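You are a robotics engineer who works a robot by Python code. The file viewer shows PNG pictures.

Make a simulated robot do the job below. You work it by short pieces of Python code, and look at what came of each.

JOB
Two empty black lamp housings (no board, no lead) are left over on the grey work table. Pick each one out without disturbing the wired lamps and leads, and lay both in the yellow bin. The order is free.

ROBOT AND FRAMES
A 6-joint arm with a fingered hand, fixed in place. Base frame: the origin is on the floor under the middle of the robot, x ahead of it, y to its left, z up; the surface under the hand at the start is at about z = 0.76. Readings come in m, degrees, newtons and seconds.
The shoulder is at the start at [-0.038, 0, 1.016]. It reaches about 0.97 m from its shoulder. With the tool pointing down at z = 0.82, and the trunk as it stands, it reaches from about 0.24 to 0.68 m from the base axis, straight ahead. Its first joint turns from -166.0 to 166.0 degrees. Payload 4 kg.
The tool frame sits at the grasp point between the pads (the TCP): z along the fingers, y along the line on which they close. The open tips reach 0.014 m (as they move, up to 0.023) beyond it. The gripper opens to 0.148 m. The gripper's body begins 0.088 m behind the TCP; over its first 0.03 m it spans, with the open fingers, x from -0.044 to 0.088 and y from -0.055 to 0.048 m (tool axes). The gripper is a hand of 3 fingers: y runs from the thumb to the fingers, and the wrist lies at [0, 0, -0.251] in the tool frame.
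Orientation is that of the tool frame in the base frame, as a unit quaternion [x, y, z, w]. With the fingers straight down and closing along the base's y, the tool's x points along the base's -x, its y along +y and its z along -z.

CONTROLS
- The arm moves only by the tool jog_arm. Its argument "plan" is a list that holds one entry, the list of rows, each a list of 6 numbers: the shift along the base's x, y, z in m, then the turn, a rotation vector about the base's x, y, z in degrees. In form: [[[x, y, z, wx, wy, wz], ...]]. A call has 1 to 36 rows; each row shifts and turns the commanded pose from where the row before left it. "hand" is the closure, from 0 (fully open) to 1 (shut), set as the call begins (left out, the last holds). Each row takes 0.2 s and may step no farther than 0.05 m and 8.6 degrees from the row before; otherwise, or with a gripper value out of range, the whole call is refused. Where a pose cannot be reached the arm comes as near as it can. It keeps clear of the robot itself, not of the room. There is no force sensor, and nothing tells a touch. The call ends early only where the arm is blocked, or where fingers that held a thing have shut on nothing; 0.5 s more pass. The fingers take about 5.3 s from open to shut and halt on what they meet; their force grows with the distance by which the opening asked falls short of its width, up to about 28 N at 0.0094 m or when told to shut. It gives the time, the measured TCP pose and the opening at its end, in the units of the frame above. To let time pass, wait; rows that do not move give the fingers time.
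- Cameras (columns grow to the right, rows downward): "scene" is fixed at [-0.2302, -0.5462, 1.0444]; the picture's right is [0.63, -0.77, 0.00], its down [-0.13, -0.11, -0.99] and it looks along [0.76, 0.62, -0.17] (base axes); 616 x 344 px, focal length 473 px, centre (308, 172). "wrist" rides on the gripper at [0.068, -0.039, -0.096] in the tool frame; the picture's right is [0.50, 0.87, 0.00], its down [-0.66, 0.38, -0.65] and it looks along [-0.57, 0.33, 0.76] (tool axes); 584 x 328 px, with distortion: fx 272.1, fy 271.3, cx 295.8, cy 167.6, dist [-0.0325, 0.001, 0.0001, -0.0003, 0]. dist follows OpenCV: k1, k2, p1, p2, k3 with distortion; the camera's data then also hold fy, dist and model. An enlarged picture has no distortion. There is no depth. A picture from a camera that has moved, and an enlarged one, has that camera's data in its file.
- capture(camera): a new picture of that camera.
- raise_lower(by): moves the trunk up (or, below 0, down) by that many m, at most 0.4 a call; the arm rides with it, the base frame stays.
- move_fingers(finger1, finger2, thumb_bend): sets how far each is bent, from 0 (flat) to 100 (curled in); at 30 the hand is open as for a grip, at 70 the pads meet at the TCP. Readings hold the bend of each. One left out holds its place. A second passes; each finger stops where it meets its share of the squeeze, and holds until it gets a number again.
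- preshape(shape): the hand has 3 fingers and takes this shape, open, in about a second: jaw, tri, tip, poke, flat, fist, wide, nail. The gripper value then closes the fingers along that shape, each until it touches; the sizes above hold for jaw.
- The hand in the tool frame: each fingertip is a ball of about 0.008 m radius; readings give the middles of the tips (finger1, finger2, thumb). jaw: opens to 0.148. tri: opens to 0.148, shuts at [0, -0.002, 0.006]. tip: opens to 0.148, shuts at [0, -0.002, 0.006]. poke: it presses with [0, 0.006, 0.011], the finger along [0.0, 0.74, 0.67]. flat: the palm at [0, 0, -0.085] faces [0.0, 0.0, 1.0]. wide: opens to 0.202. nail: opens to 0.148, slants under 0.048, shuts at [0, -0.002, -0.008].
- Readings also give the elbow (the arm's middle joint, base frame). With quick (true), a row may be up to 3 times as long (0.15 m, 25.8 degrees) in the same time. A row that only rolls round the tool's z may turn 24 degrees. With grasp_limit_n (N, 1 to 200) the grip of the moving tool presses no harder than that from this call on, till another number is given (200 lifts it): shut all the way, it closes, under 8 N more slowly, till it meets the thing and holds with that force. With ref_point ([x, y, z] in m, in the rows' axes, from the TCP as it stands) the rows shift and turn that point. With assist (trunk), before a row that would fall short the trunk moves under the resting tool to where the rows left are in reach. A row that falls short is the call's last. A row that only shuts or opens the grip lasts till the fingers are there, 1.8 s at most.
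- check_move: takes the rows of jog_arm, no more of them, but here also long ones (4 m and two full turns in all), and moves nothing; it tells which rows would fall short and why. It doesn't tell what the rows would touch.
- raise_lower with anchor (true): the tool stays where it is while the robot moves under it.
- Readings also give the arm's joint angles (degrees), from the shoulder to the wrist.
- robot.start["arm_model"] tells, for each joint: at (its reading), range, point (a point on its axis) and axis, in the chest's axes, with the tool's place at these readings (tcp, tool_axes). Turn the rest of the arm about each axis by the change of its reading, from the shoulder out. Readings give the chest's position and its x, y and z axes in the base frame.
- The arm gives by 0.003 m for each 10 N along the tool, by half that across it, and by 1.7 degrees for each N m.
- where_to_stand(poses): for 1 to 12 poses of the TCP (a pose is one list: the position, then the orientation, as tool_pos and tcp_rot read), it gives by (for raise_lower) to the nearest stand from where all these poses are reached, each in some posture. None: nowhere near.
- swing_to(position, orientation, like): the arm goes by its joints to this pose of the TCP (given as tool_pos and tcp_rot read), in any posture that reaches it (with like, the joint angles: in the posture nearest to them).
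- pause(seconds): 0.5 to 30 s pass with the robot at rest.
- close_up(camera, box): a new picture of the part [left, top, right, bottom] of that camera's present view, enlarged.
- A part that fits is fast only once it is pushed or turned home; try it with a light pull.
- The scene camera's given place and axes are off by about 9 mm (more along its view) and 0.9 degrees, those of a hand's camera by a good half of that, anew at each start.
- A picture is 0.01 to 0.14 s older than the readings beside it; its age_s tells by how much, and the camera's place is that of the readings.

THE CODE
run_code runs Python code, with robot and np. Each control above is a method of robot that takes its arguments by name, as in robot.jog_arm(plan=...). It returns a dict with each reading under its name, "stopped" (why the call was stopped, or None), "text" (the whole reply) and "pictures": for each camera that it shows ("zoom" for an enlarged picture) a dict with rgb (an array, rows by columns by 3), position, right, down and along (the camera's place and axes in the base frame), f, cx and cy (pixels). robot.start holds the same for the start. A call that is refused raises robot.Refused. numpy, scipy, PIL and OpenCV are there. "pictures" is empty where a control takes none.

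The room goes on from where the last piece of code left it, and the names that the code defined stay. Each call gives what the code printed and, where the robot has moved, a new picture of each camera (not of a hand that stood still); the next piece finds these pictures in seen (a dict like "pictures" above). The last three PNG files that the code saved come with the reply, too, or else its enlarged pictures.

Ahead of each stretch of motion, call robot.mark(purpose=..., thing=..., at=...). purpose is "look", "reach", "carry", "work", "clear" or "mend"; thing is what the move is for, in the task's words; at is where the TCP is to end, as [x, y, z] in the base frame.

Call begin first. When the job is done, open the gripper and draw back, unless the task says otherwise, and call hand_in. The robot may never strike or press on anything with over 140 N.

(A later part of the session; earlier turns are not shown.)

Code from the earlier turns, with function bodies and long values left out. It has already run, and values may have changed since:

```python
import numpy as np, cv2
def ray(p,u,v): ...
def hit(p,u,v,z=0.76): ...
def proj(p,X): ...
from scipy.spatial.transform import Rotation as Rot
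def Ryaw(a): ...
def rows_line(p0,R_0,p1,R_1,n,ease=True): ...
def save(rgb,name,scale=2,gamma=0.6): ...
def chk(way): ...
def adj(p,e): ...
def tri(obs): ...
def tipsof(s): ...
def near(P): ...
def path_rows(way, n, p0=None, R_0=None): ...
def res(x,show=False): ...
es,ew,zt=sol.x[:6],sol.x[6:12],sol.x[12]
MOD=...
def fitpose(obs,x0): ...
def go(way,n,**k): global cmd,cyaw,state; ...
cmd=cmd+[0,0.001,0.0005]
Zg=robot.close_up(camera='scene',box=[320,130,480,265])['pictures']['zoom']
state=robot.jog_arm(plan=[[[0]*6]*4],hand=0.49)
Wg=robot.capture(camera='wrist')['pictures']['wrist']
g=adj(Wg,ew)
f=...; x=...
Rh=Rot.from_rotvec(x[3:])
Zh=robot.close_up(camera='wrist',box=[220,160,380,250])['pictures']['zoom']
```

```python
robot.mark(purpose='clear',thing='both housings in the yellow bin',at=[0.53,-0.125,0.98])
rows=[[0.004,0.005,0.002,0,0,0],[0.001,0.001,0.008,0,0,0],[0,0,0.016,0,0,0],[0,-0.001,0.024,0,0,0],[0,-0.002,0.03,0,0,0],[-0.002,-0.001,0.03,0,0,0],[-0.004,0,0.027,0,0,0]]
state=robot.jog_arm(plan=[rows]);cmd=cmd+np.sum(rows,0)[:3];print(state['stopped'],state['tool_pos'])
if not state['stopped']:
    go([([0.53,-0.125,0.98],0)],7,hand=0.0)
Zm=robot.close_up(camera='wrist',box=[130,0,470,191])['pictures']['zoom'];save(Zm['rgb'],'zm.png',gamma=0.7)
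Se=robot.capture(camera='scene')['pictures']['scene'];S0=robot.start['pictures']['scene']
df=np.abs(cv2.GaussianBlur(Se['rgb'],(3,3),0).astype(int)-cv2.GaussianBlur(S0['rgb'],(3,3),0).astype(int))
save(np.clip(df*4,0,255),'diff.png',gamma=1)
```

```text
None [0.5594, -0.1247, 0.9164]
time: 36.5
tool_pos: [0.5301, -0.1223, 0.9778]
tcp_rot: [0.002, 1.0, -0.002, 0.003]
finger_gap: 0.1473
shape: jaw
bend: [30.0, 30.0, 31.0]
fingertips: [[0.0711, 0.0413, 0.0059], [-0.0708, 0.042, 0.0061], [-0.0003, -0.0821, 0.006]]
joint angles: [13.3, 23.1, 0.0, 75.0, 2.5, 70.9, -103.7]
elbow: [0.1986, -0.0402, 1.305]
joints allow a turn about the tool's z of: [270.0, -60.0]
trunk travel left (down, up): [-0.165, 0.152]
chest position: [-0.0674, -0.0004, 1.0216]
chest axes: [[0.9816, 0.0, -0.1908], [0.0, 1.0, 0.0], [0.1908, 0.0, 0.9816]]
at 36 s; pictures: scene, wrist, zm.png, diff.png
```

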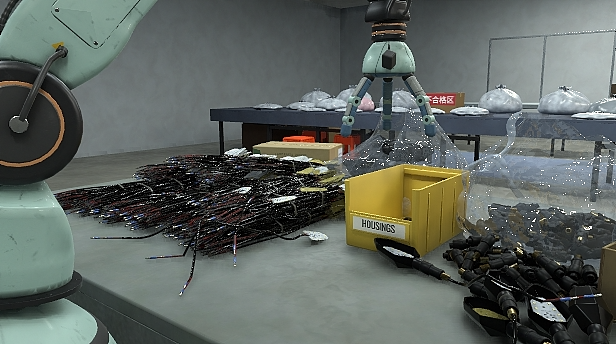

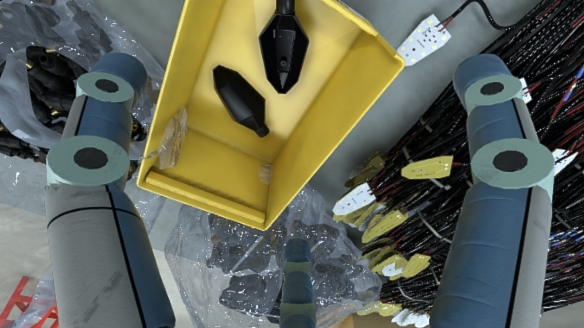

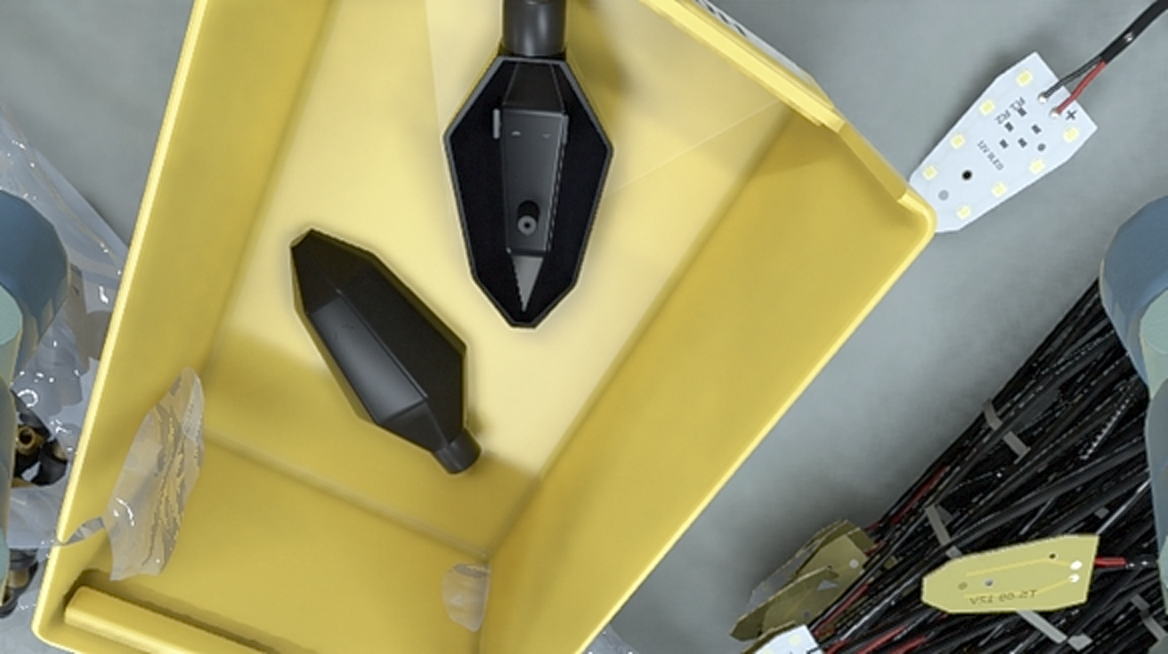

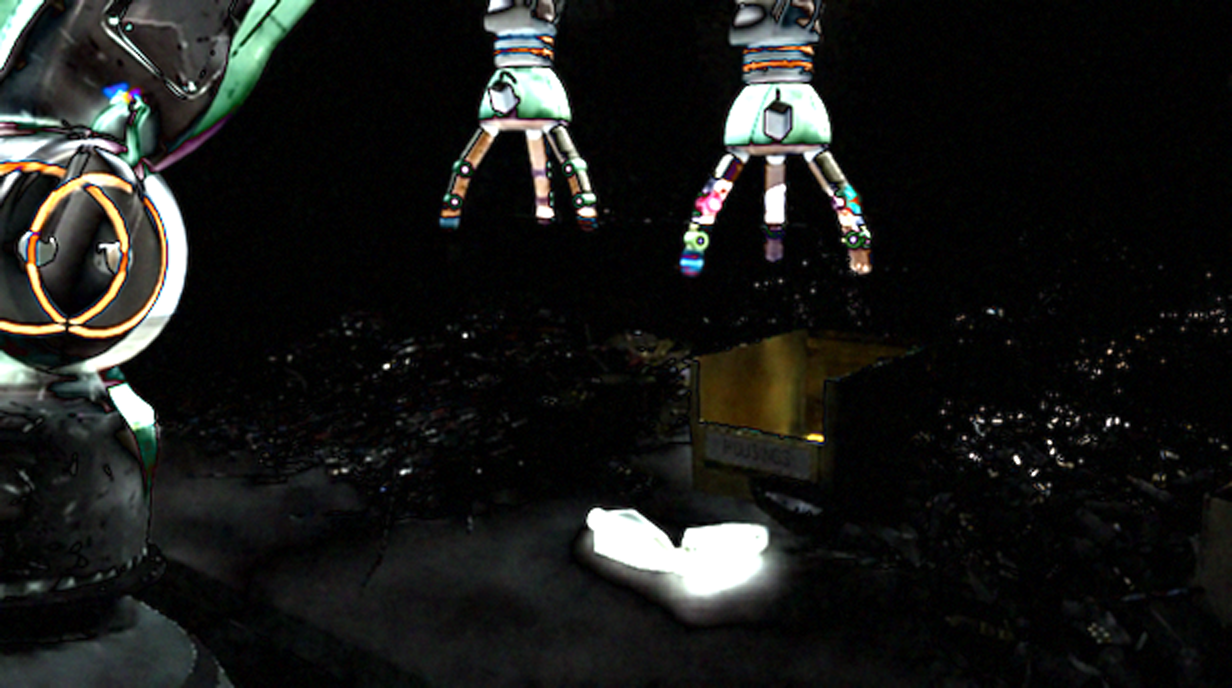

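Request:
hand_in()

```text
Handed in.
```

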